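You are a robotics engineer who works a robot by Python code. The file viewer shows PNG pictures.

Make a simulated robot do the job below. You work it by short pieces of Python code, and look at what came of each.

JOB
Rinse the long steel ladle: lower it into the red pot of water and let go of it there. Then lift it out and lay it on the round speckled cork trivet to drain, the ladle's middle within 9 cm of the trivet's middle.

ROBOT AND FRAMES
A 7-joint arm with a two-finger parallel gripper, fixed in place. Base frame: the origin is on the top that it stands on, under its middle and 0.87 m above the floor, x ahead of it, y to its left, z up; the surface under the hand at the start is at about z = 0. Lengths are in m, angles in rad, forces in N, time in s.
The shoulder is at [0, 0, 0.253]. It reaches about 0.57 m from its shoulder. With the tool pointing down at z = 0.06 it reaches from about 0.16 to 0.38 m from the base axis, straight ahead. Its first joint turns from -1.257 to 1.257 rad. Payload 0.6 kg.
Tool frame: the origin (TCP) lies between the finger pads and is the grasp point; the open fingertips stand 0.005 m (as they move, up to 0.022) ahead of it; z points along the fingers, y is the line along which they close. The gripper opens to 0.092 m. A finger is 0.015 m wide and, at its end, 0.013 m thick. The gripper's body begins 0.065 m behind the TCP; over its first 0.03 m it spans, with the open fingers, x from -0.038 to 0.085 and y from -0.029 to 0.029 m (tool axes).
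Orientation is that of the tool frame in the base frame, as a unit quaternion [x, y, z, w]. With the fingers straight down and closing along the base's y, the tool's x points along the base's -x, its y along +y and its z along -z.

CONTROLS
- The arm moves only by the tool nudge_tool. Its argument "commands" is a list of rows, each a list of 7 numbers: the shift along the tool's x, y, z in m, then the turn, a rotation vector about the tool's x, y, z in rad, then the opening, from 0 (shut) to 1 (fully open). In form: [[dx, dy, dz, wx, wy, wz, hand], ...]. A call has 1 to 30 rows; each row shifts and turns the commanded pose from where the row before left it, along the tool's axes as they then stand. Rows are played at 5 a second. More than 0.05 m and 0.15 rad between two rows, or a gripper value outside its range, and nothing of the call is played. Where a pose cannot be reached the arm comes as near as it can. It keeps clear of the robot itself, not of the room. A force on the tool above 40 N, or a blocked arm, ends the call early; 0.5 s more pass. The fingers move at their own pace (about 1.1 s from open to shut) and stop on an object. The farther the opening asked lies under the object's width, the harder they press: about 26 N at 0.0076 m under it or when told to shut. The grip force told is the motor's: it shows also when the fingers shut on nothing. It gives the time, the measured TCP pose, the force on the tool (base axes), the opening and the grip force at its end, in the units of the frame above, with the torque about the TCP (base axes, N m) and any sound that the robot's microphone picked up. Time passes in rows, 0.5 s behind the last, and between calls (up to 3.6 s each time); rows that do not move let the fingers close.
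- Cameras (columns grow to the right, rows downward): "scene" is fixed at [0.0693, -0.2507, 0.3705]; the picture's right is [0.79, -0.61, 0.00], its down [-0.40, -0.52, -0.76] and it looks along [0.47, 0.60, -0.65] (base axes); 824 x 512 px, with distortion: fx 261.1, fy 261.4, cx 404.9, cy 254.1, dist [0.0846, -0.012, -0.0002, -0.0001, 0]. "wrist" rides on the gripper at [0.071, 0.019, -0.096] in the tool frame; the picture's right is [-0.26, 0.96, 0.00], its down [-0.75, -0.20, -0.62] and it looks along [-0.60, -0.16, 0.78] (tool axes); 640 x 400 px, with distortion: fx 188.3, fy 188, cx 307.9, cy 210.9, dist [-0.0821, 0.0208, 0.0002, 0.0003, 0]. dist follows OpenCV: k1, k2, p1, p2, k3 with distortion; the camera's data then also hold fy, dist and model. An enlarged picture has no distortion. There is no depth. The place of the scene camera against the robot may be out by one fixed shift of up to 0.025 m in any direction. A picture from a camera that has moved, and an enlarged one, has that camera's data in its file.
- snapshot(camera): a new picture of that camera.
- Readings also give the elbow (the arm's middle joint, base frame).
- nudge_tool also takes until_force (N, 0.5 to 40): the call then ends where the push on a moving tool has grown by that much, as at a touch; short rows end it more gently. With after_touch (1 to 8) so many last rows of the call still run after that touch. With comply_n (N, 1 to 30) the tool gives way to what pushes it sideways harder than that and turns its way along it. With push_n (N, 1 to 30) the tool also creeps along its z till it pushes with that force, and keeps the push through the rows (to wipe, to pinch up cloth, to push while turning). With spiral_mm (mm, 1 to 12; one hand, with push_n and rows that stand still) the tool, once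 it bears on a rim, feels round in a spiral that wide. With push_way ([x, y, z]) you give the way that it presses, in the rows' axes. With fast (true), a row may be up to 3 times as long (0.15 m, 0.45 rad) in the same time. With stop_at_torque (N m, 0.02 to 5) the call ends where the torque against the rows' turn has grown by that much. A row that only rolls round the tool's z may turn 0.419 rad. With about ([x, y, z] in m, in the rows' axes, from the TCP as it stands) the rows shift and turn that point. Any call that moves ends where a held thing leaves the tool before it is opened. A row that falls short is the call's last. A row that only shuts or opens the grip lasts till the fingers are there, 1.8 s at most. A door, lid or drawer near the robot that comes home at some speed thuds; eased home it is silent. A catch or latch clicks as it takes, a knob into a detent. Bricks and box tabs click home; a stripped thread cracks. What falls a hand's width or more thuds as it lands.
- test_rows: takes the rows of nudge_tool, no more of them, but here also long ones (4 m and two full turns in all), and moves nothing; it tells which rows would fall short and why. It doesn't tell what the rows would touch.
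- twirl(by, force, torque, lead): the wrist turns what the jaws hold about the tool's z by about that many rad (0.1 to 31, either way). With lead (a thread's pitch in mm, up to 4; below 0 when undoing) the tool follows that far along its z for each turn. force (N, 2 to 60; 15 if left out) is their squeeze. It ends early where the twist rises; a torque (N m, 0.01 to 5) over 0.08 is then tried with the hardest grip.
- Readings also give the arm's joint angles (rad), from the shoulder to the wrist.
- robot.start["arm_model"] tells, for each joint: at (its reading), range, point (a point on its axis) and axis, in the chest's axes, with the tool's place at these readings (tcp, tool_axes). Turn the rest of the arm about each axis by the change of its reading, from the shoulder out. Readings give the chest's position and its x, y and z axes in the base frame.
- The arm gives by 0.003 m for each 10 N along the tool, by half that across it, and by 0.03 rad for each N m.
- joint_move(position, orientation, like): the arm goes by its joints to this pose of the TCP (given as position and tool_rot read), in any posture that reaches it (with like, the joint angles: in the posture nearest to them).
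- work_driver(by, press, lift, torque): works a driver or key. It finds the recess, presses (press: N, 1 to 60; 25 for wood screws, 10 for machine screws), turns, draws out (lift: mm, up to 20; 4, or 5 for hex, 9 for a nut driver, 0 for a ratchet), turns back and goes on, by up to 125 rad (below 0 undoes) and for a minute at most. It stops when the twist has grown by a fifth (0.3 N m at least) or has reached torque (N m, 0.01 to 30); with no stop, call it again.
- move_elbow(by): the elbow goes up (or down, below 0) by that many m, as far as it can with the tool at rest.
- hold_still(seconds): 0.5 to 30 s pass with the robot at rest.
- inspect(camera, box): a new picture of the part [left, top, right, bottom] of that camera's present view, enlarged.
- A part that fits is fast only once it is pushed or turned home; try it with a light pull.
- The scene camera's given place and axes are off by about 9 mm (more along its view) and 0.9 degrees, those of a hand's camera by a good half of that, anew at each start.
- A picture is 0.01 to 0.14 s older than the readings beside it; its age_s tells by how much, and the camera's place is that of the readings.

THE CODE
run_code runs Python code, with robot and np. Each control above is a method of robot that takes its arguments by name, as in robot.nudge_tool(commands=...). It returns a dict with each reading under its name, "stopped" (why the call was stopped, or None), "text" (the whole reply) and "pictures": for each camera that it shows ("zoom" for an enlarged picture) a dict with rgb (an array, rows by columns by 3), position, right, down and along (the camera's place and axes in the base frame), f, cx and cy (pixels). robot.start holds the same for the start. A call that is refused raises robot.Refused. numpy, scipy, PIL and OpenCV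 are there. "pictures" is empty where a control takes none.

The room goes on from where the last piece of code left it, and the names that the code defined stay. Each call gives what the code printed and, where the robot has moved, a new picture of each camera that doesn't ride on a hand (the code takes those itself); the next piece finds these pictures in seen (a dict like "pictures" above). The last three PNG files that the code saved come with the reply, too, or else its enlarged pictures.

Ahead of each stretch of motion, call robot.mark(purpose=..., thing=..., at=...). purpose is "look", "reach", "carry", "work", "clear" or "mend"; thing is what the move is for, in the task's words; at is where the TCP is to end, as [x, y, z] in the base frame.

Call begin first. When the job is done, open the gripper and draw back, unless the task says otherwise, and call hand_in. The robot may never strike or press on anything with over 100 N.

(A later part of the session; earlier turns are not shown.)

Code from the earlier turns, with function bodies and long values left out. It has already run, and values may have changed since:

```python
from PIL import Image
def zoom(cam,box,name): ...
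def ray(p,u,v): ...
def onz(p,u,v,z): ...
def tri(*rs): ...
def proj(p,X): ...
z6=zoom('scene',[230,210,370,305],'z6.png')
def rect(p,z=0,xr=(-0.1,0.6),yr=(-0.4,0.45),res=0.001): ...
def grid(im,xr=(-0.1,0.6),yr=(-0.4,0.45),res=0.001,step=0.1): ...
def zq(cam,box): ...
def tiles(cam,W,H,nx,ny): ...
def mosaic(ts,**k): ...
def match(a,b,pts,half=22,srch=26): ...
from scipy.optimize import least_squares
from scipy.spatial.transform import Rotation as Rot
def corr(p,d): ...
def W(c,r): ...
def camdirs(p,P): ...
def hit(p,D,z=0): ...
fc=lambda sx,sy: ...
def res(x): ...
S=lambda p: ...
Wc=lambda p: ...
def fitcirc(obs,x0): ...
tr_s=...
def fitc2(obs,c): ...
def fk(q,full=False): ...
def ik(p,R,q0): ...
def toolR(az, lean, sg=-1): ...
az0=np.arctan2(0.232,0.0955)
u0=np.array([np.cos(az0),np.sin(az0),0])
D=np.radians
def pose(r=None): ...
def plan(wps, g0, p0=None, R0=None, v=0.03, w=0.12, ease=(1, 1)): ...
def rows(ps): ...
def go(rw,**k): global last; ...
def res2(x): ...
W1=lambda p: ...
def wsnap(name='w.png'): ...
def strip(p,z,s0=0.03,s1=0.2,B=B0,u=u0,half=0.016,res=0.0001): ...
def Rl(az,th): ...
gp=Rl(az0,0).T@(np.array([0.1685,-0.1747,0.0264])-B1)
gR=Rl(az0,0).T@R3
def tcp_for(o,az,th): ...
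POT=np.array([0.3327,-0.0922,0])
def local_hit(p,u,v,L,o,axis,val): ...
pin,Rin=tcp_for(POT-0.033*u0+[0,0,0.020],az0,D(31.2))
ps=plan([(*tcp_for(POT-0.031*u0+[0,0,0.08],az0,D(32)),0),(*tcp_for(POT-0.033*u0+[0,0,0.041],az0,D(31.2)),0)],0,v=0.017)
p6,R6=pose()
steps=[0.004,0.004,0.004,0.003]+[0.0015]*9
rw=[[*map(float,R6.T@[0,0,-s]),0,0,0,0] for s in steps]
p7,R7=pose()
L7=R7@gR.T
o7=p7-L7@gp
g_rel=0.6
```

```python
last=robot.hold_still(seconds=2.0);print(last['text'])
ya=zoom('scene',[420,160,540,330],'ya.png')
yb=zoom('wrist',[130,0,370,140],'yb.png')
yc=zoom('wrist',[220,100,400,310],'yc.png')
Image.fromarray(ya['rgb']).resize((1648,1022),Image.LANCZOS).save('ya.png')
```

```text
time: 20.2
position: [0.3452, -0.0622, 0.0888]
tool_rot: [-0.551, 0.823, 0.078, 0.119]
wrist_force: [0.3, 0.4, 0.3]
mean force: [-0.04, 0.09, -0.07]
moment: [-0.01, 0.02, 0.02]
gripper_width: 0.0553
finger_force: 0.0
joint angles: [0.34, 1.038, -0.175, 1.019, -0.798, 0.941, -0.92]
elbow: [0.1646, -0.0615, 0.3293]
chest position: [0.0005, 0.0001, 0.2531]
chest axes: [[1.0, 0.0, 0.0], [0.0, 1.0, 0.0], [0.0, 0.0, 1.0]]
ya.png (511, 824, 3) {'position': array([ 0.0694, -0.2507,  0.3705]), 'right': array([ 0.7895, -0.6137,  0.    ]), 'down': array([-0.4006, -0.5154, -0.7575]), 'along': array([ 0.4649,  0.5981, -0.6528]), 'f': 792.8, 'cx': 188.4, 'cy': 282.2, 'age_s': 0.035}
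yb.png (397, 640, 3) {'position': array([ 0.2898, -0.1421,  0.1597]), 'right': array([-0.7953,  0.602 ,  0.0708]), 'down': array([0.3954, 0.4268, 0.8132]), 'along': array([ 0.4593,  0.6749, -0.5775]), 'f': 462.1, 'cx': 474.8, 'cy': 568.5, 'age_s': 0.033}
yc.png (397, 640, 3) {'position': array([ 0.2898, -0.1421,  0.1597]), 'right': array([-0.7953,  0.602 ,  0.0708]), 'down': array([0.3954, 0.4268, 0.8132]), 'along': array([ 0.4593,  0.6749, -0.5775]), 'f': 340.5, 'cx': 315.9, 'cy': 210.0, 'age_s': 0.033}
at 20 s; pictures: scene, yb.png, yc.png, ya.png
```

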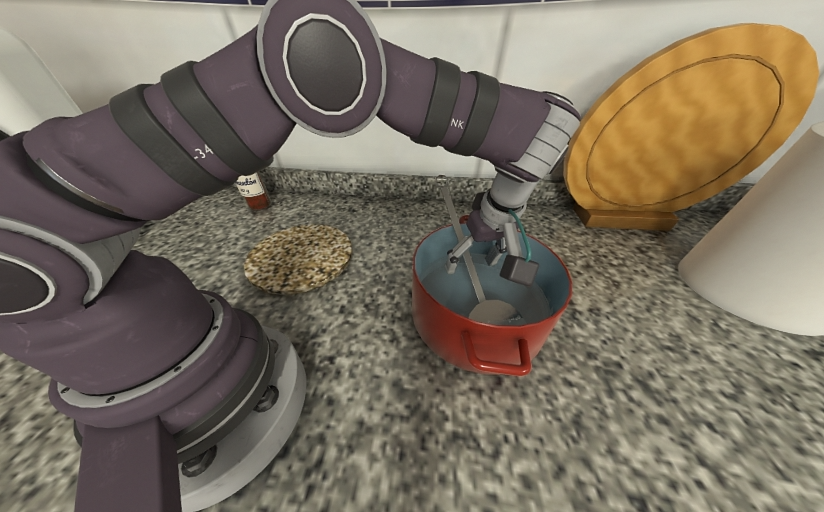

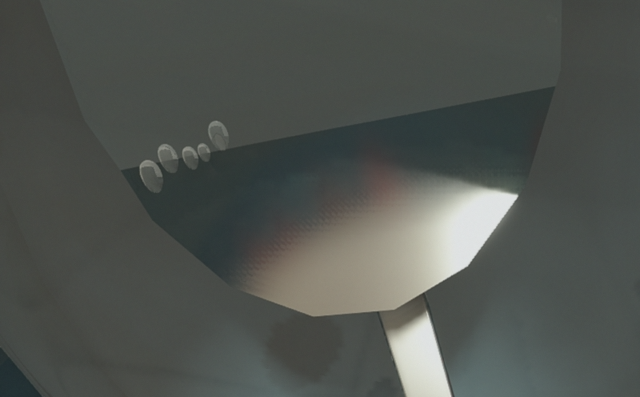

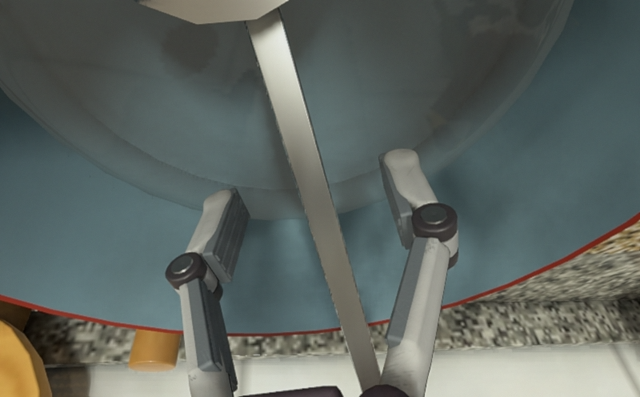

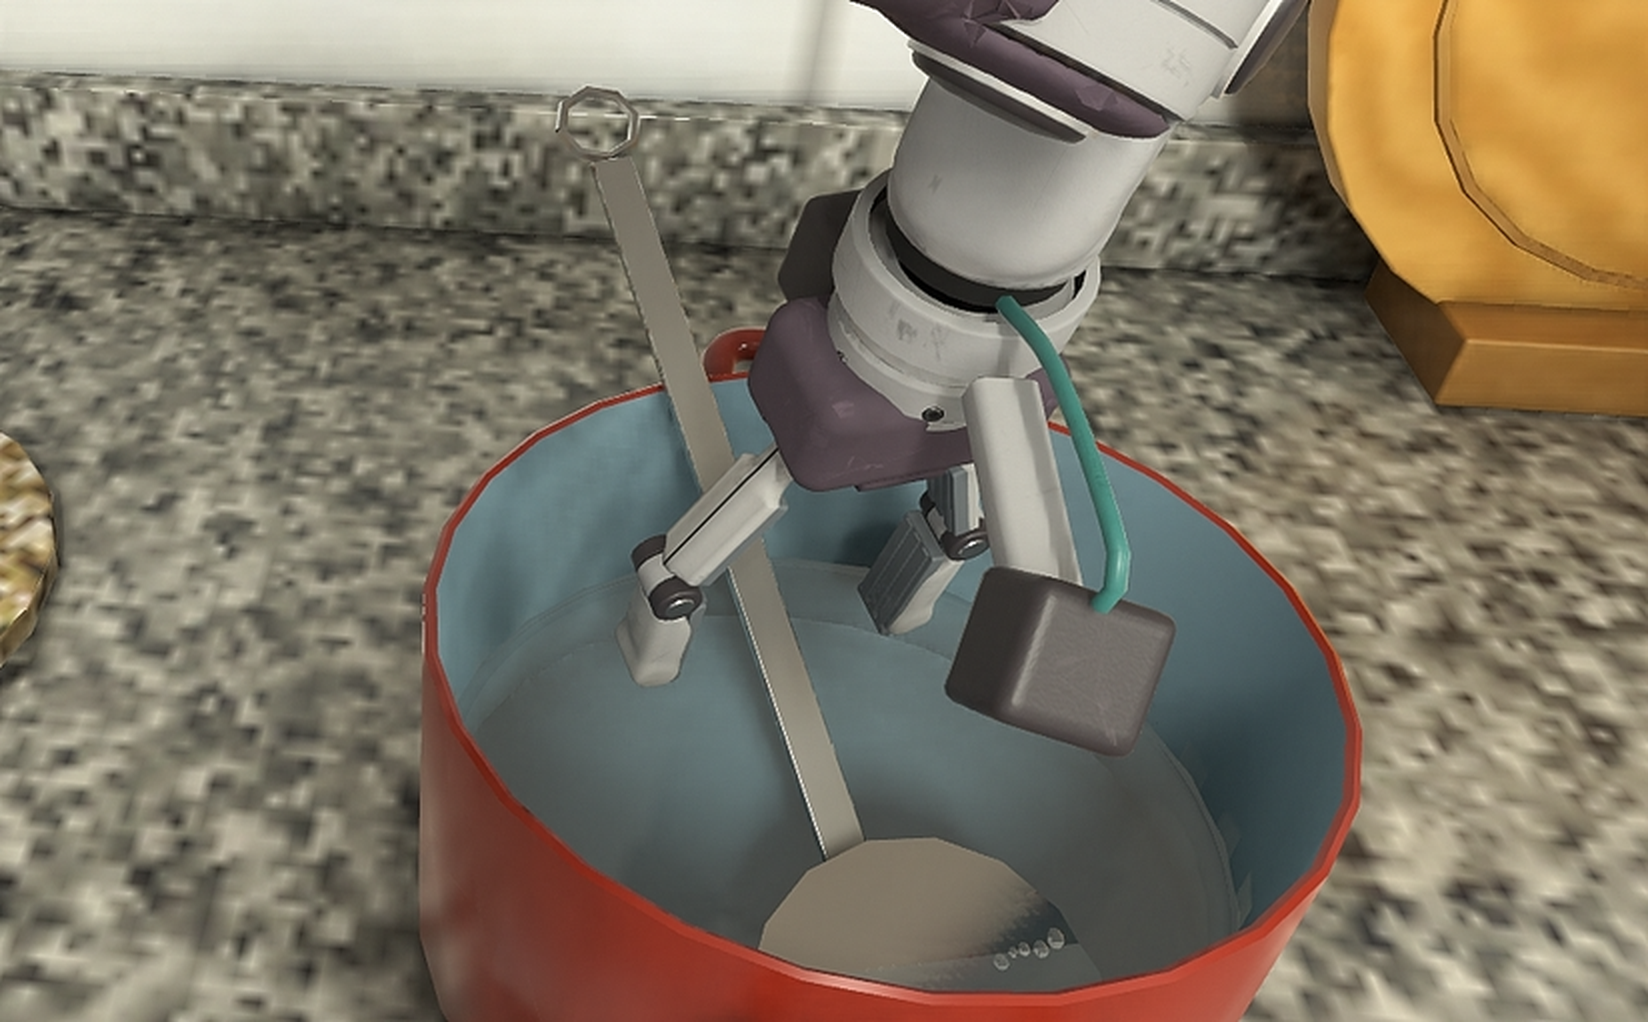

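```python
V=lambda k:np.array([0.042*np.cos(k*np.pi/8),0.042*np.sin(k*np.pi/8),0.029])
hh=lambda s:0.02-(s-0.042)*0.0365
def fit_ladle(ptobs,lineobs,x0):
    def LO(x): return Rl(x[3],x[4])@Rot.from_rotvec([x[5],0,0]).as_matrix(),x[:3]
    def rr(x):
        L,o=LO(x);r=[]
        for p,X,uv in ptobs:
            a,d=ray(p,*uv);e=o+L@X-a;r+=list((e-d*(e@d))*1000)
        for p,side,uv in lineobs:
            a,d=ray(p,*uv);A=o+L@[0.042,side*0.0058,hh(.042)];Bp=o+L@[0.239,side*0.0058,hh(.239)]
            n=np.cross(d,Bp-A);r.append((A-a)@n/np.linalg.norm(n)*1000)
        return np.array(r)
    f=least_squares(rr,x0);print('o',f.x[:3],'az,tilt,roll',np.degrees(f.x[3:]),'rms mm',f.fun.std());return (*LO(f.x),f.x)
po=[(Wc(yb),V(k),uv) for k,uv in {0:(396,309),-1:(313,316),-2:(230,286),-3:(152,219),-4:(84,119),1:(468,267),2:(524,186),3:(560,75)}.items()]
po+=[(S(ya),V(k),(uv[0]/2,uv[1]/2)) for k,uv in {0:(867,840),1:(803,868),2:(766,921),-1:(936,838),-2:(1001,860)}.items()]
po+=[(S(ya),np.array([0.2509,0,0.0128]),(299,61))]
lo=[(Wc(yc),-1,(248,25)),(Wc(yc),-1,(301,200)),(Wc(yc),-1,(356,380)),(Wc(yc),1,(279,12)),(Wc(yc),1,(331,200)),(Wc(yc),1,(379,375)),(S(ya),1,(297.5,83)),(S(ya),-1,(316,78)),(S(ya),1,(413,428)),(S(ya),-1,(431,419))]
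L8,o8,x8=fit_ladle(po,lo,np.r_[o7,az0,D(29),0])
p8,R8=pose()
print('tcp in ladle',L8.T@(p8-o8),'was',gp)
print('rot diff (tool axes, deg)',np.degrees(Rot.from_matrix(R8.T@L8@gR).as_rotvec()))
print('middle',o8+L8@[0.11,0,0.0145],np.linalg.norm((o8+L8@[0.11,0,0.0145]-POT)[:2]))
print('target',o8+L8@gp)
```

```text
o [ 0.3129 -0.1301  0.0142] az,tilt,roll [67.5868 30.8929 -0.944 ] rms mm 0.8570475321783321
tcp in ladle [ 0.1027 -0.0044  0.0253] was [ 0.0934 -0.0002  0.0264]
rot diff (tool axes, deg) [0.8312 0.606  0.4717]
middle [ 0.3458 -0.0497  0.0832] 0.04451573737491766
target [ 0.3381 -0.0684  0.0849]
at 20 s; pictures: none, as the robot has not moved
```

```python
Lw,ow,xw=fit_ladle(po[:8],lo[:6],x8)
print('tcp in ladle (wrist only)',Lw.T@(p8-ow), 'handle pt in tool',R8.T@(ow+Lw@[0.092,0,0.017]-p8),R8.T@(o8+L8@[0.092,0,0.017]-p8))
d=np.array([0.008,0.003,0.002])
tgt=p8+R8@d;print(tgt)
robot.mark(purpose='reach',thing='long steel ladle',at=[float(x) for x in tgt])
go([[*map(float,d*0.5),0,0,0,0.48],[*map(float,d*0.5),0,0,0,0.36],[0,0,0,0,0,0,0],[0,0,0,0,0,0,0],[0,0,0,0,0,0,0]])
ya=zoom('scene',[420,160,540,330],'ya.png')
yb=zoom('wrist',[150,0,370,140],'yb.png')
yc=zoom('wrist',[240,130,380,270],'yc.png')
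Image.fromarray(ya['rgb']).resize((1648,1022),Image.LANCZOS).save('ya.png')
```

```text
o [ 0.3146 -0.1299  0.0131] az,tilt,roll [68.015  30.3824 -4.8203] rms mm 0.3852414518779293
tcp in ladle (wrist only) [ 0.1023 -0.0054  0.0274] handle pt in tool [0.0074 0.0045 0.013 ] [0.0083 0.0043 0.0108]
[ 0.3397 -0.0676  0.0846]
time: 22.7
position: [0.3421, -0.0663, 0.0845]
tool_rot: [-0.551, 0.823, 0.078, 0.119]
wrist_force: [0.7, 0.4, 0.2]
mean force: [0.55, 0.08, -0.38]
moment: [-0.01, -0.03, 0.02]
gripper_width: 0.0121
finger_force: 26.0
joint angles: [0.347, 1.035, -0.195, 1.045, -0.805, 0.916, -0.941]
elbow: [0.1609, -0.0623, 0.3336]
joints allow a turn about the tool's z of: [5.585, -2.618]
chest position: [0.0005, 0.0001, 0.2531]
chest axes: [[1.0, 0.0, 0.0], [0.0, 1.0, 0.0], [0.0, 0.0, 1.0]]
ya.png (511, 824, 3) {'position': array([ 0.0694, -0.2507,  0.3705]), 'right': array([ 0.7895, -0.6137,  0.    ]), 'down': array([-0.4006, -0.5154, -0.7575]), 'along': array([ 0.4649,  0.5981, -0.6528]), 'f': 792.8, 'cx': 188.4, 'cy': 282.2, 'age_s': 0.037}
yb.png (397, 640, 3) {'position': array([ 0.2858, -0.1482,  0.1559]), 'right': array([-0.7965,  0.6004,  0.0711]), 'down': array([0.3951, 0.4281, 0.8128]), 'along': array([ 0.4575,  0.6755, -0.5782]), 'f': 475.0, 'cx': 451.6, 'cy': 578.8, 'age_s': 0.035}
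yc.png (397, 640, 3) {'position': array([ 0.2858, -0.1482,  0.1559]), 'right': array([-0.7965,  0.6004,  0.0711]), 'down': array([0.3951, 0.4281, 0.8128]), 'along': array([ 0.4575,  0.6755, -0.5782]), 'f': 520.6, 'cx': 314.0, 'cy': 230.0, 'age_s': 0.035}
at 23 s; pictures: scene, yb.png, yc.png, ya.png
```

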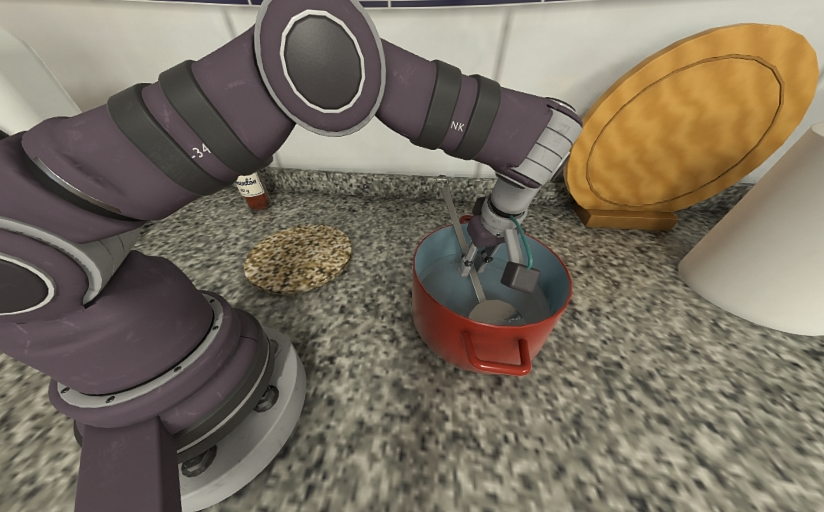

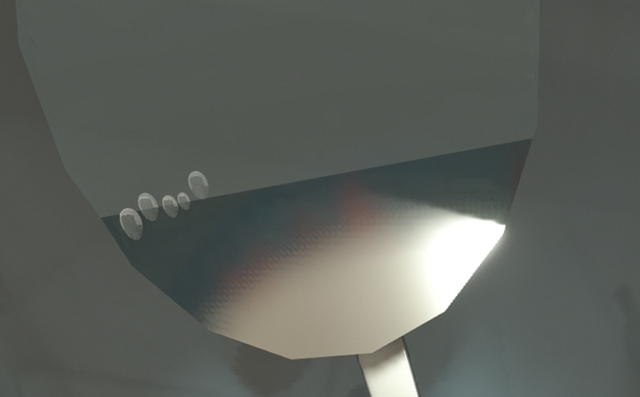

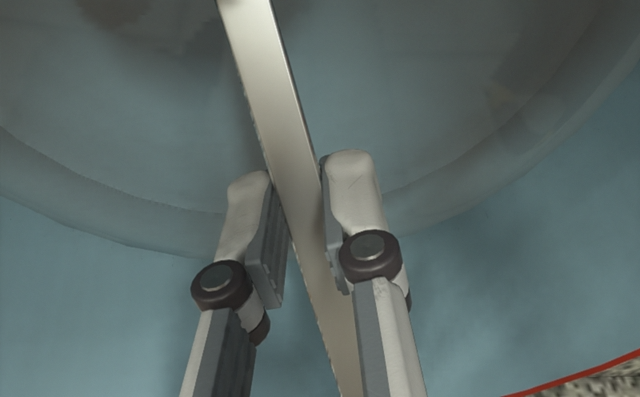

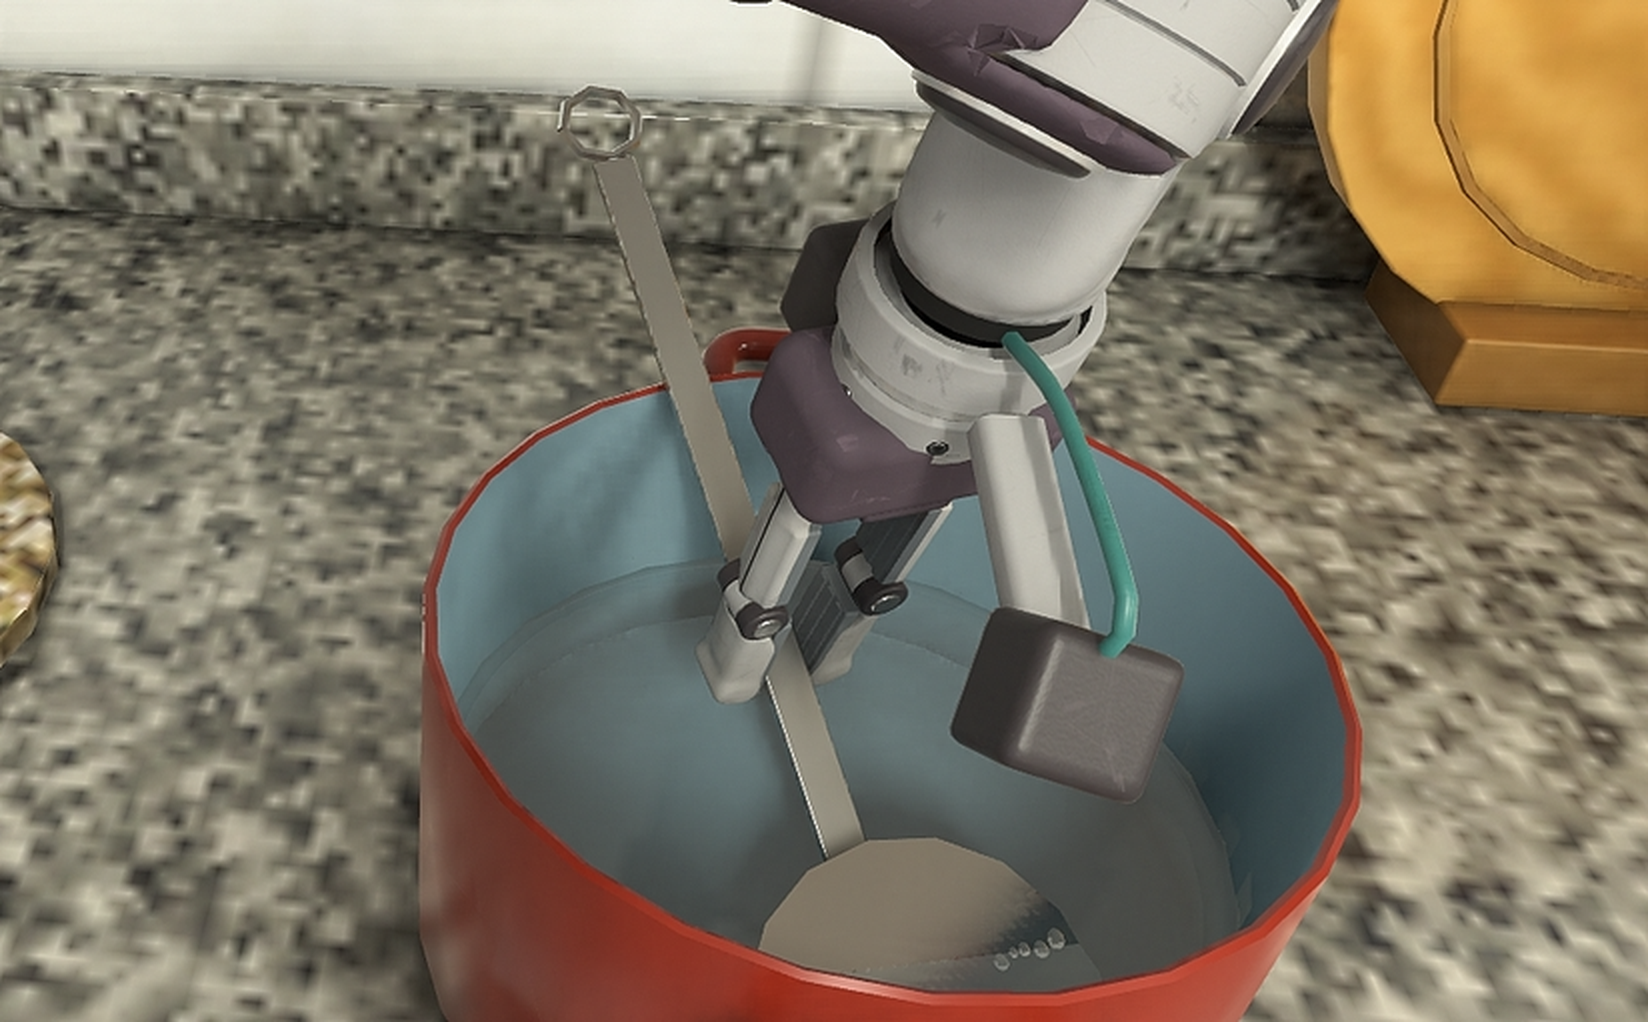

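```python
p9,R9=pose()
robot.mark(purpose='carry',thing='long steel ladle',at=[0.15,0.245,0.039])
rw=rows(plan([(p9+0.008*u0+[0,0,0.03],R9,0),(p9+0.012*u0+[-0.004,0,0.135],R9,0)],0,v=0.018))
print(len(rw),robot.test_rows(commands=rw)['text'])
go(rw)
w10=wsnap()
ya=zoom('scene',[410,55,570,295],'ya.png')
yb=zoom('wrist',[150,0,370,140],'yb.png')
Image.fromarray(ya['rgb']).resize((1648,1022),Image.LANCZOS).save('ya.png')
```

```text
10 every row is in reach
time: 25.2
position: [0.3408, -0.0554, 0.2186]
tool_rot: [-0.55, 0.823, 0.078, 0.121]
wrist_force: [0.0, 0.2, -0.1]
moment: [0.05, -0.05, 0.02]
gripper_width: 0.0121
finger_force: 25.5
joint angles: [0.525, 0.885, 0.386, 0.674, -0.661, 1.587, -0.796]
elbow: [0.1446, -0.0737, 0.3583]
joints allow a turn about the tool's z of: [5.236, -2.443]
chest position: [0.0005, 0.0001, 0.2531]
chest axes: [[1.0, 0.0, 0.0], [0.0, 1.0, 0.0], [0.0, 0.0, 1.0]]
ya.png (511, 824, 3) {'position': array([ 0.0694, -0.2507,  0.3705]), 'right': array([ 0.7895, -0.6137,  0.    ]), 'down': array([-0.4006, -0.5154, -0.7575]), 'along': array([ 0.4649,  0.5981, -0.6528]), 'f': 576.1, 'cx': 229.9, 'cy': 420.9, 'age_s': 0.035}
yb.png (397, 640, 3) {'position': array([ 0.2851, -0.1374,  0.29  ]), 'right': array([-0.7956,  0.6015,  0.0721]), 'down': array([0.396 , 0.4264, 0.8132]), 'along': array([ 0.4584,  0.6756, -0.5774]), 'f': 475.0, 'cx': 451.6, 'cy': 578.8, 'age_s': 0.033}
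at 25 s; pictures: scene, w.png, yb.png, ya.png
```

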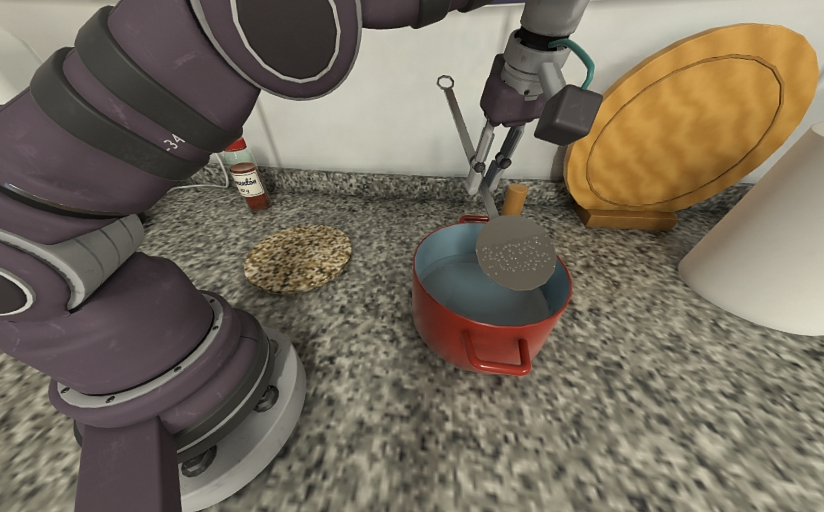

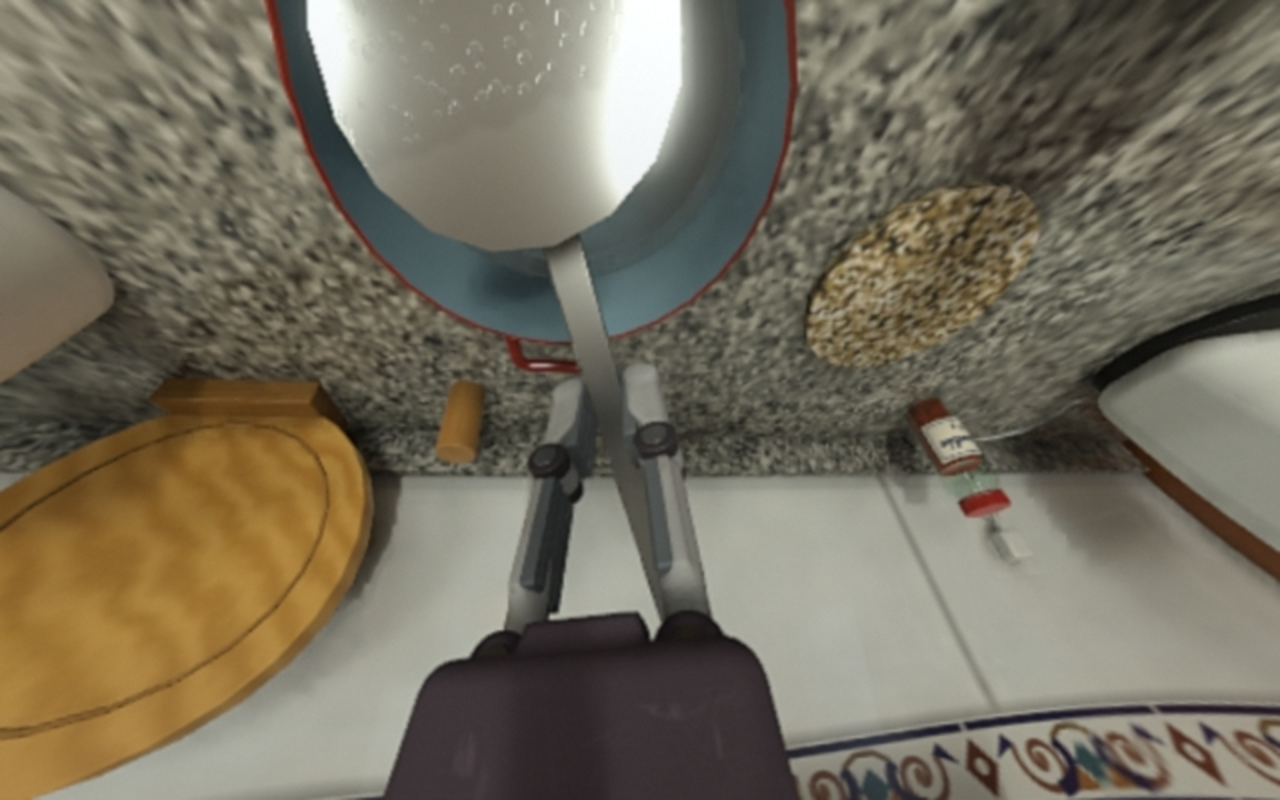

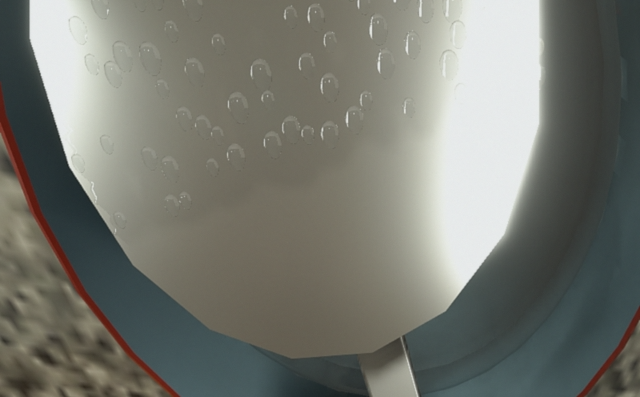

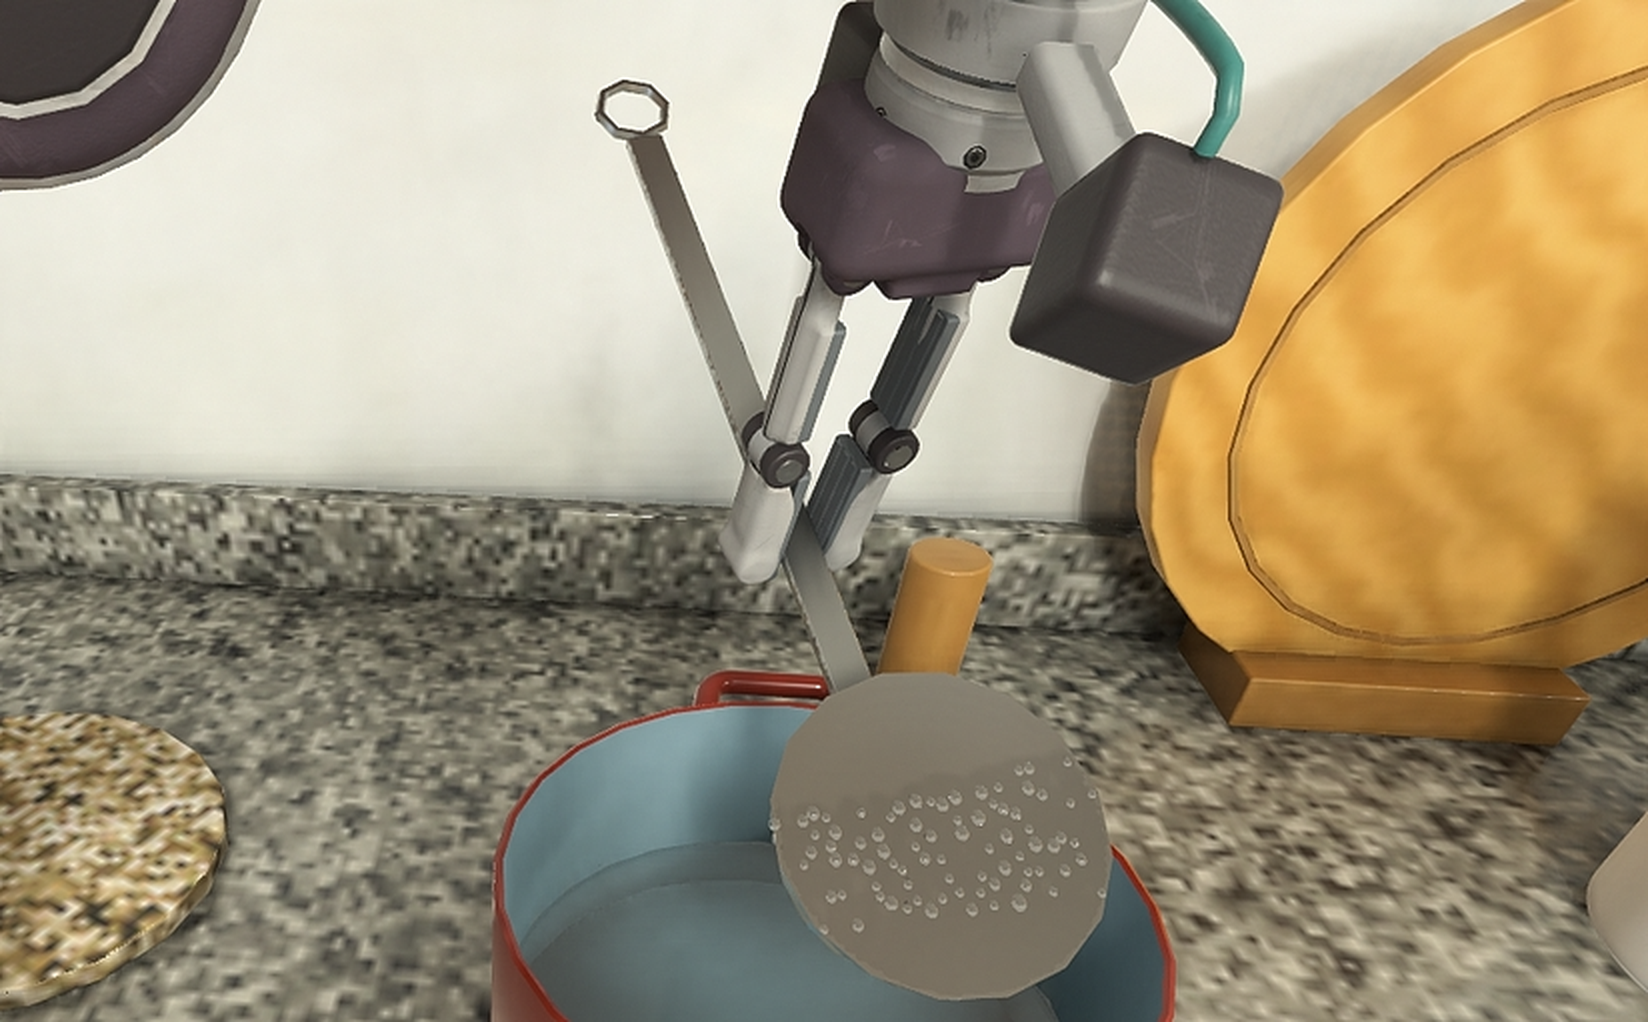

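```python
p10,R10=pose()
va={0:(373,369),-1:(297,373),-2:(219,345),-3:(148,283),-4:(91,190),-5:(55,72),1:(447,329),2:(508,251),3:(543,140)}
vb={0:(371,353),-1:(292,358),-2:(209,329),-3:(132,264),-4:(69,165),-5:(30,40),1:(445,313),2:(505,235),3:(540,125)}
x0=np.r_[p10-R10@gR.T@gp,az0,D(31),0]
La,oa,_=fit_ladle([(Wc(yb),V(k),uv) for k,uv in va.items()],[],x0)
Lb,ob,_=fit_ladle([(Wc(yb),V(k),uv) for k,uv in vb.items()],[],x0)
dL=Lb.T@La;do=Lb.T@(oa-ob)
gp2=dL@gp+do;gR2=dL@gR
print(gp2,np.degrees(Rot.from_matrix(dL).as_rotvec()))
L=R10@gR2.T;o10=p10-L@gp2
print('ring predicted',2*proj(S(ya),o10+L@[0.2509,0,0.0128]),'seen 632,108')
def tcp2(o,az,th): return o+Rl(az,th)@gp2,Rl(az,th)@gR2
P=np.array([onz(S(z6),u,v,0.012) for u,v in tr_s]);f=least_squares(lambda c:np.hypot(P[:,0]-c[0],P[:,1]-c[1])-c[2],[.16,.22,.1]);print('trivet',f.x);TRV=np.r_[f.x[:2],0.012]
azT=D(122);uT=np.array([np.cos(azT),np.sin(azT),0]);oT=TRV-0.055*uT
ps=plan([(*tcp2(np.array([0.25,0.06,0.14]),D(100),D(11)),0),(*tcp2(oT+[0.006,-0.012,0.06],D(119),D(2)),0),(*tcp2(oT+[0,0,0.012],azT,0),0)],0,v=0.028)
q=np.array(last['joint angles'])
for p,R,g in ps:
    L=R@gR2.T;o=p-L@gp2;q,e1_,e2_=ik(p,R,q)
    print(p,'low',(o+L@[-.03,0,0])[2].round(3),'dpot',np.linalg.norm((o-POT)[:2]).round(3),'ring',o+L@[.263,0,.01],q.round(2),round(e1_,4))
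rw=rows(ps);print(len(rw),robot.test_rows(commands=rw)['text'],np.abs(np.array(rw)).max(0))
```

```text
o [ 0.3121 -0.1165  0.1488] az,tilt,roll [67.3299 31.62    1.0922] rms mm 0.09526370855017487
o [ 0.313  -0.1198  0.1474] az,tilt,roll [67.6372 31.0509 -3.5263] rms mm 0.09376339795607698
[ 0.0963 -0.0006  0.0272] [ 4.4587 -0.5636 -0.2745]
ring predicted [[630.9928 113.3317]] seen 632,108
trivet [0.1684 0.2123 0.0989]
[ 0.3408 -0.0554  0.2186] low 0.13 dpot 0.032 ring [0.3981 0.085  0.2901] [ 0.53  0.88  0.38  0.68 -0.67  1.58 -0.79] 0.0
[ 0.3375 -0.047   0.2185] low 0.131 dpot 0.027 ring [0.3923 0.0955 0.2877] [ 0.5   0.85  0.35  0.74 -0.7   1.56 -0.77] 0.0
[ 0.3302 -0.0292  0.2181] low 0.134 dpot 0.024 ring [0.3793 0.1176 0.2822] [ 0.44  0.78  0.29  0.84 -0.75  1.51 -0.73] 0.0
[ 0.3187 -0.0027  0.2164] low 0.137 dpot 0.036 ring [0.3586 0.1499 0.2731] [ 0.31  0.69  0.18  0.97 -0.8   1.46 -0.69] 0.0
[0.3069 0.0229 0.2138] low 0.139 dpot 0.055 ring [0.337  0.1802 0.2633] [ 0.16  0.63  0.06  1.07 -0.83  1.42 -0.68] 0.0
[0.2948 0.0475 0.2103] low 0.14 dpot 0.076 ring [0.3146 0.2083 0.2529] [-0.01  0.58 -0.06  1.15 -0.84  1.38 -0.67] 0.0
[0.2823 0.071  0.2059] low 0.14 dpot 0.098 ring [0.2917 0.2344 0.2421] [-0.18  0.55 -0.17  1.22 -0.82  1.36 -0.67] 0.0
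[0.2696 0.0936 0.2009] low 0.14 dpot 0.119 ring [0.2683 0.2585 0.2308] [-0.36  0.53 -0.26  1.28 -0.8   1.34 -0.68] 0.0
[0.2567 0.1151 0.1953] low 0.138 dpot 0.14 ring [0.2446 0.2805 0.2193] [-0.52  0.53 -0.34  1.32 -0.77  1.32 -0.69] 0.0
[0.2435 0.1356 0.1891] low 0.136 dpot 0.16 ring [0.2207 0.3006 0.2075] [-0.67  0.54 -0.41  1.35 -0.74  1.31 -0.69] 0.0
[0.23   0.1553 0.1823] low 0.133 dpot 0.181 ring [0.1964 0.319  0.1953] [-0.81  0.56 -0.45  1.37 -0.7   1.3  -0.69] 0.0
[0.2143 0.1754 0.1719] low 0.126 dpot 0.203 ring [0.1694 0.3367 0.1794] [-0.96  0.59 -0.5   1.39 -0.66  1.27 -0.7 ] 0.0
[0.1975 0.1951 0.1577] low 0.116 dpot 0.226 ring [0.1412 0.3529 0.1599] [-1.1   0.63 -0.54  1.41 -0.62  1.23 -0.71] 0.0
[0.1813 0.2129 0.1408] low 0.103 dpot 0.247 ring [0.1146 0.3666 0.1378] [-1.2   0.69 -0.54  1.41 -0.57  1.19 -0.71] 0.0
[0.1675 0.2276 0.1218] low 0.087 dpot 0.265 ring [0.092  0.377  0.1143] [-1.2   0.72 -0.32  1.43 -0.18  1.17 -0.94] 0.0
[0.1576 0.2376 0.1019] low 0.07 dpot 0.278 ring [0.0759 0.3834 0.0904] [-1.2   0.79 -0.19  1.41  0.04  1.13 -1.05] 0.0
[0.1511 0.244  0.0779] low 0.049 dpot 0.286 ring [0.065  0.3871 0.0632] [-1.2   0.87 -0.1   1.38  0.17  1.08 -1.12] 0.0
[0.148  0.2469 0.0598] low 0.032 dpot 0.29 ring [0.0599 0.3885 0.0434] [-1.2   0.94 -0.06  1.36  0.22  1.04 -1.14] 0.0
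[0.147  0.2477 0.0512] low 0.024 dpot 0.291 ring [0.0581 0.3887 0.034 ] [-1.2   0.98 -0.04  1.35  0.24  1.02 -1.15] 0.0
18 every row is in reach [0.0249 0.0193 0.0216 0.0268 0.0485 0.0676 0.    ]
at 25 s; pictures: scene
```

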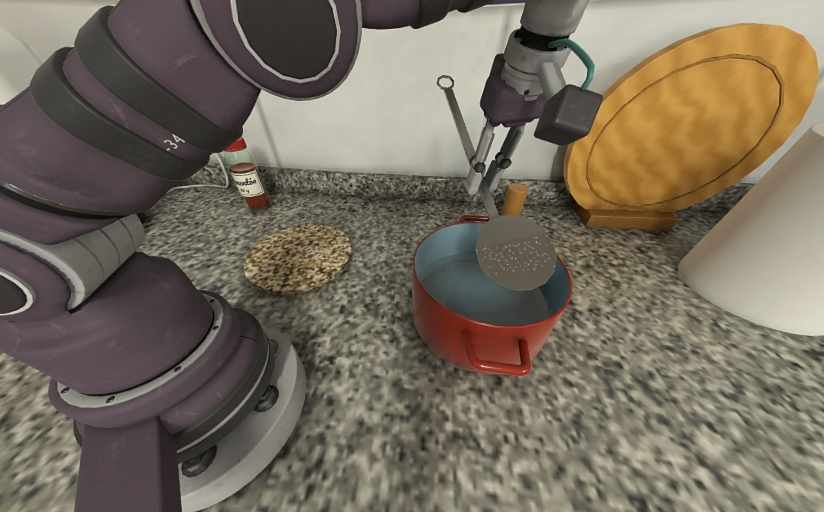

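```python
pT,RT=tcp2(oT,azT,0)
robot.mark(purpose='carry',thing='long steel ladle',at=[float(x) for x in pT])
go(rw);print(pT)
w11=wsnap()
ya=zoom('scene',[170,170,390,310],'ya.png')
yb=zoom('wrist',[150,0,370,140],'yb.png')
p11,R11=pose();L11=R11@gR2.T;o11=p11-L11@gp2;print(o11,oT,L11)
```

```text
time: 29.4
position: [0.1467, 0.2466, 0.0523]
tool_rot: [0.869, -0.478, 0.09, 0.097]
wrist_force: [-0.2, 0.4, -1.2]
moment: [0.09, 0.01, 0.0]
gripper_width: 0.0121
finger_force: 25.5
joint angles: [-1.229, 0.965, -0.115, 1.365, 0.127, 1.023, -1.086]
elbow: [0.0592, 0.1573, 0.3426]
joints allow a turn about the tool's z of: [4.887, -1.745]
chest position: [0.0005, 0.0001, 0.2531]
chest axes: [[1.0, 0.0, 0.0], [0.0, 1.0, 0.0], [0.0, 0.0, 1.0]]
[0.147  0.2477 0.0392]
ya.png (511, 824, 3) {'position': array([ 0.0694, -0.2507,  0.3705]), 'right': array([ 0.7895, -0.6137,  0.    ]), 'down': array([-0.4006, -0.5154, -0.7575]), 'along': array([ 0.4649,  0.5981, -0.6528]), 'f': 960.9, 'cx': 848.6, 'cy': 306.2, 'age_s': 0.032}
yb.png (397, 640, 3) {'position': array([0.1611, 0.2017, 0.1633]), 'right': array([-0.956 , -0.2931,  0.0145]), 'down': array([-0.2632,  0.8782,  0.3993]), 'along': array([-0.1298,  0.378 , -0.9167]), 'f': 475.0, 'cx': 451.6, 'cy': 578.8, 'age_s': 0.03}
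[0.1973 0.1647 0.0249] [0.1975 0.1657 0.012 ] [[-0.5326 -0.8463  0.0071]
 [ 0.8464 -0.5326  0.0014]
 [ 0.0026  0.0067  1.    ]]
at 29 s; pictures: scene, w.png, ya.png, yb.png
```

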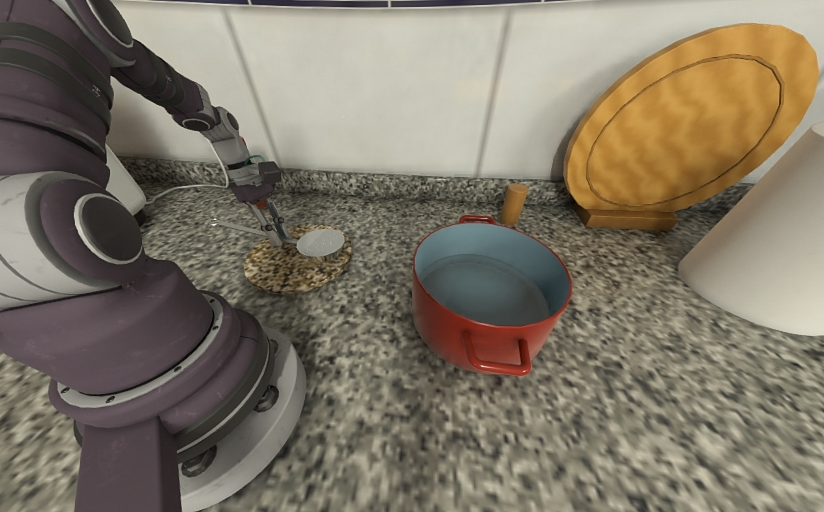

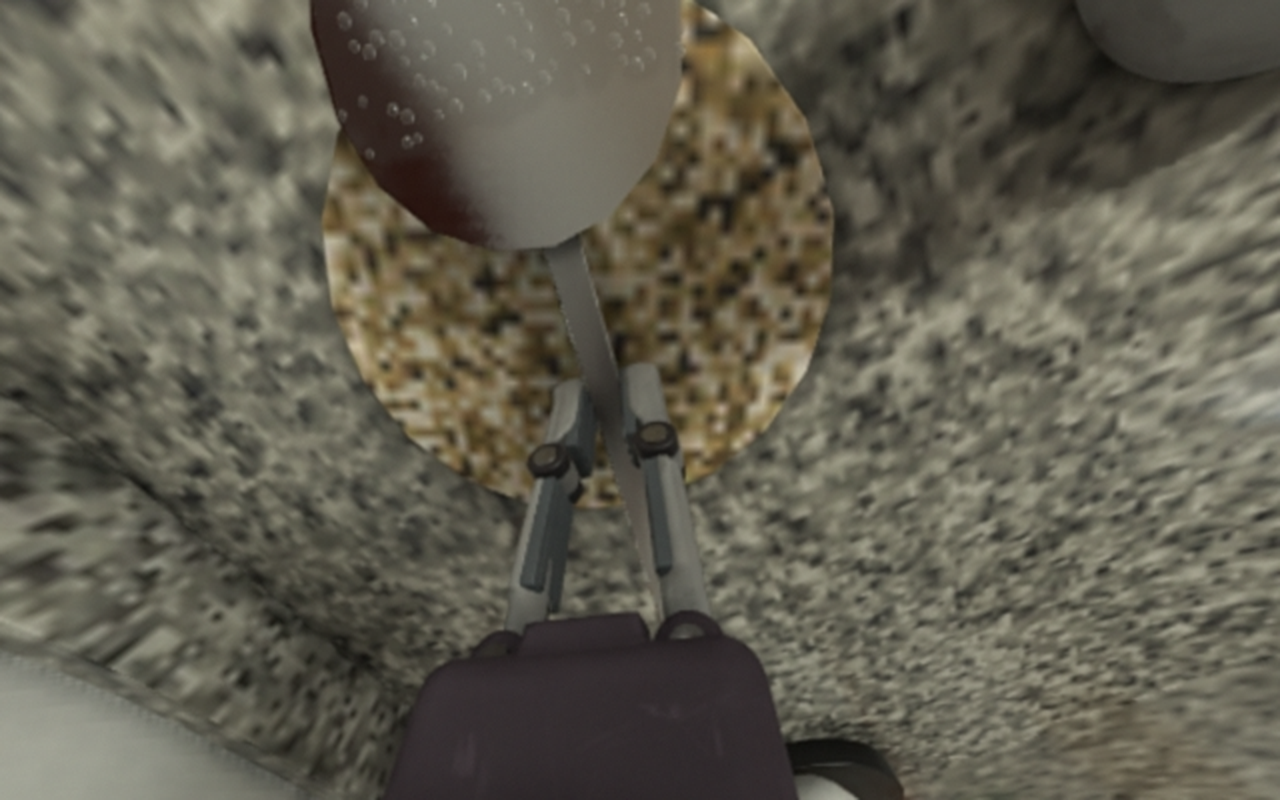

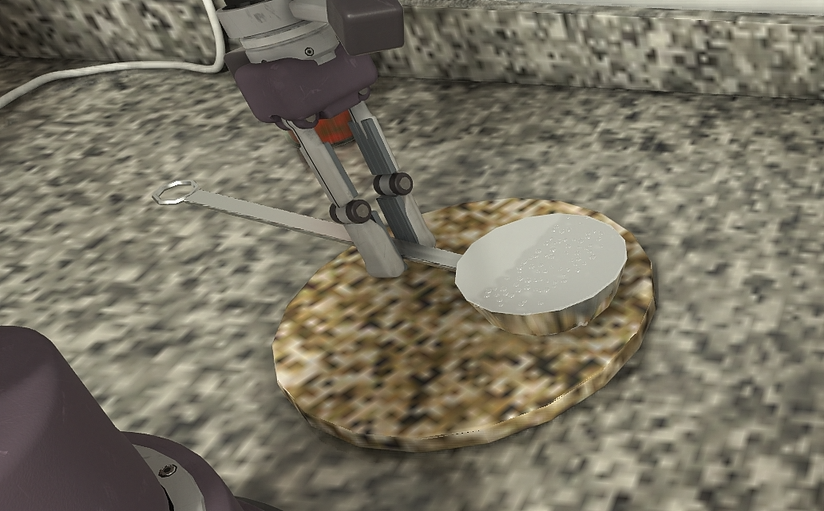

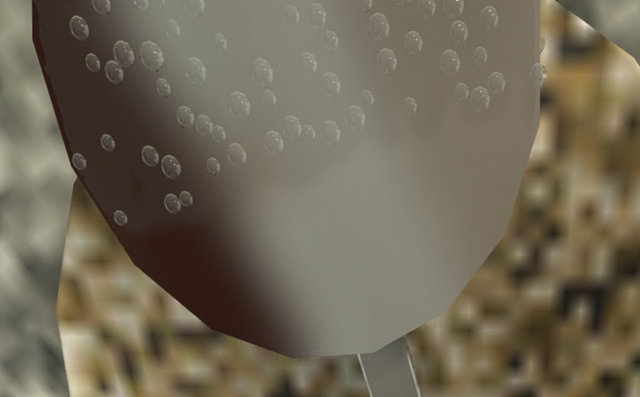

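```python
steps=[0.003,0.004,0.003]+[0.0012]*4
rw=[[*map(float,R11.T@[0,0,-s]),0,0,0,0] for s in steps]
go(rw,until_force=1.2)
ya=zoom('scene',[170,170,390,310],'ya.png')
yb=zoom('wrist',[150,0,370,140],'yb.png')
p12,R12=pose();L12=R12@gR2.T;o12=p12-L12@gp2;print(o12)
```

```text
time: 31.2
position: [0.1459, 0.2457, 0.0387]
tool_rot: [0.869, -0.478, 0.09, 0.097]
wrist_force: [0.2, 0.7, 0.1]
moment: [0.03, -0.01, 0.0]
gripper_width: 0.0121
finger_force: 26.5
joint angles: [-1.138, 1.028, 0.101, 1.323, 0.429, 0.969, -1.271]
elbow: [0.0704, 0.1603, 0.3309]
joints allow a turn about the tool's z of: [4.887, -1.92]
chest position: [0.0005, 0.0001, 0.2531]
chest axes: [[1.0, 0.0, 0.0], [0.0, 1.0, 0.0], [0.0, 0.0, 1.0]]
ya.png (511, 824, 3) {'position': array([ 0.0694, -0.2507,  0.3705]), 'right': array([ 0.7895, -0.6137,  0.    ]), 'down': array([-0.4006, -0.5154, -0.7575]), 'along': array([ 0.4649,  0.5981, -0.6528]), 'f': 960.9, 'cx': 848.6, 'cy': 306.2, 'age_s': 0.048}
yb.png (397, 640, 3) {'position': array([0.16  , 0.2027, 0.1502]), 'right': array([-0.9558, -0.2936,  0.0149]), 'down': array([-0.2634,  0.878 ,  0.3998]), 'along': array([-0.1304,  0.3783, -0.9165]), 'f': 475.0, 'cx': 451.6, 'cy': 578.8, 'age_s': 0.046}
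[0.1965 0.1638 0.0113]
at 31 s; pictures: scene, ya.png, yb.png
```

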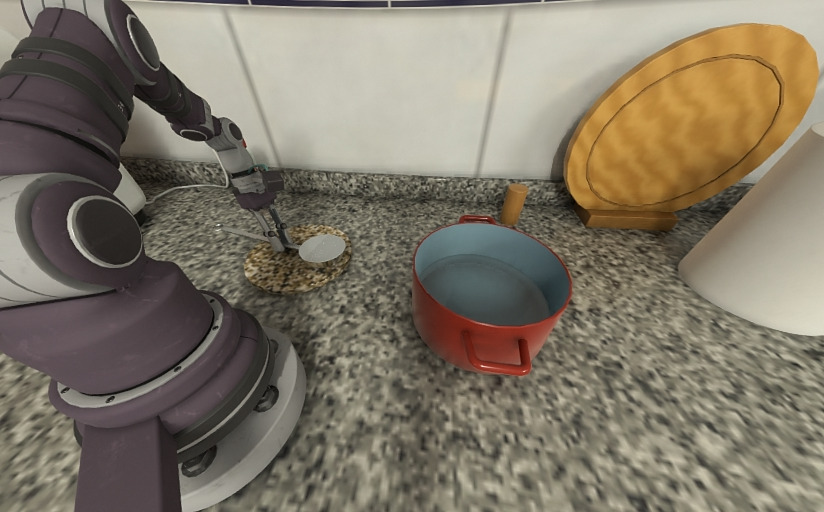

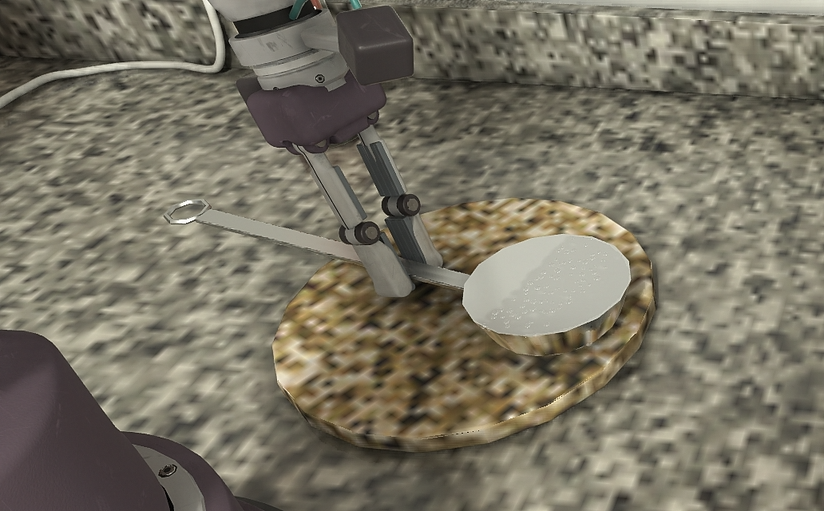

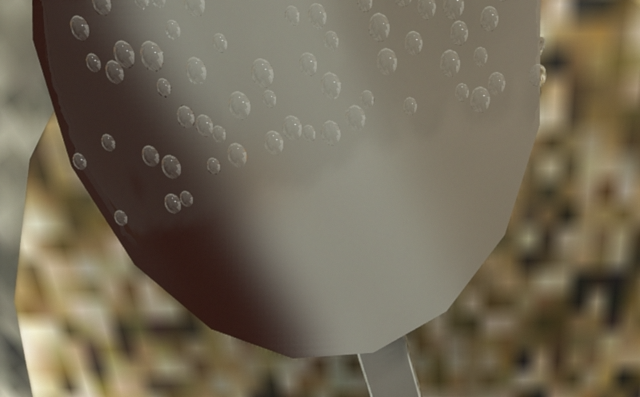

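```python
pE=np.array([0.165,0.19,0.22])
rw=[[0,0,0,0,0,0,0.5]]+rows(plan([(p12+[0,0,0.05],R12,0.8),(pE,toolR(azT,0),1.0)],0.5,v=0.03))
print(robot.test_rows(commands=rw)['text'])
robot.mark(purpose='clear',thing='long steel ladle',at=[float(x) for x in pE])
go(rw)
w13=wsnap()
ya=zoom('scene',[190,195,370,305],'ya.png')
yb=zoom('wrist',[200,0,420,260],'yb.png')
```

```text
every row is in reach
time: 34.4
position: [0.1673, 0.1877, 0.2205]
tool_rot: [0.874, -0.485, 0.002, -0.001]
wrist_force: [-0.6, -0.5, 0.5]
moment: [-0.02, -0.01, 0.01]
gripper_width: 0.0903
finger_force: 0.0
joint angles: [-0.733, 0.22, 0.164, 1.623, 0.143, 1.297, -1.372]
elbow: [0.0426, 0.0448, 0.4355]
joints allow a turn about the tool's z of: [5.061, -2.094]
chest position: [0.0005, 0.0001, 0.2531]
chest axes: [[1.0, 0.0, 0.0], [0.0, 1.0, 0.0], [0.0, 0.0, 1.0]]
ya.png (511, 824, 3) {'position': array([ 0.0694, -0.2507,  0.3705]), 'right': array([ 0.7895, -0.6137,  0.    ]), 'down': array([-0.4006, -0.5154, -0.7575]), 'along': array([ 0.4649,  0.5981, -0.6528]), 'f': 1221.1, 'cx': 972.7, 'cy': 274.2, 'age_s': 0.029}
yb.png (397, 640, 3) {'position': array([0.189 , 0.1173, 0.3148]), 'right': array([-0.9573, -0.289 , -0.002 ]), 'down': array([-0.2269,  0.7475,  0.6243]), 'along': array([-0.1789,  0.5981, -0.7812]), 'f': 266.0, 'cx': 316.9, 'cy': 325.0, 'age_s': 0.027}
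at 34 s; pictures: scene, w.png, ya.png, yb.png
```

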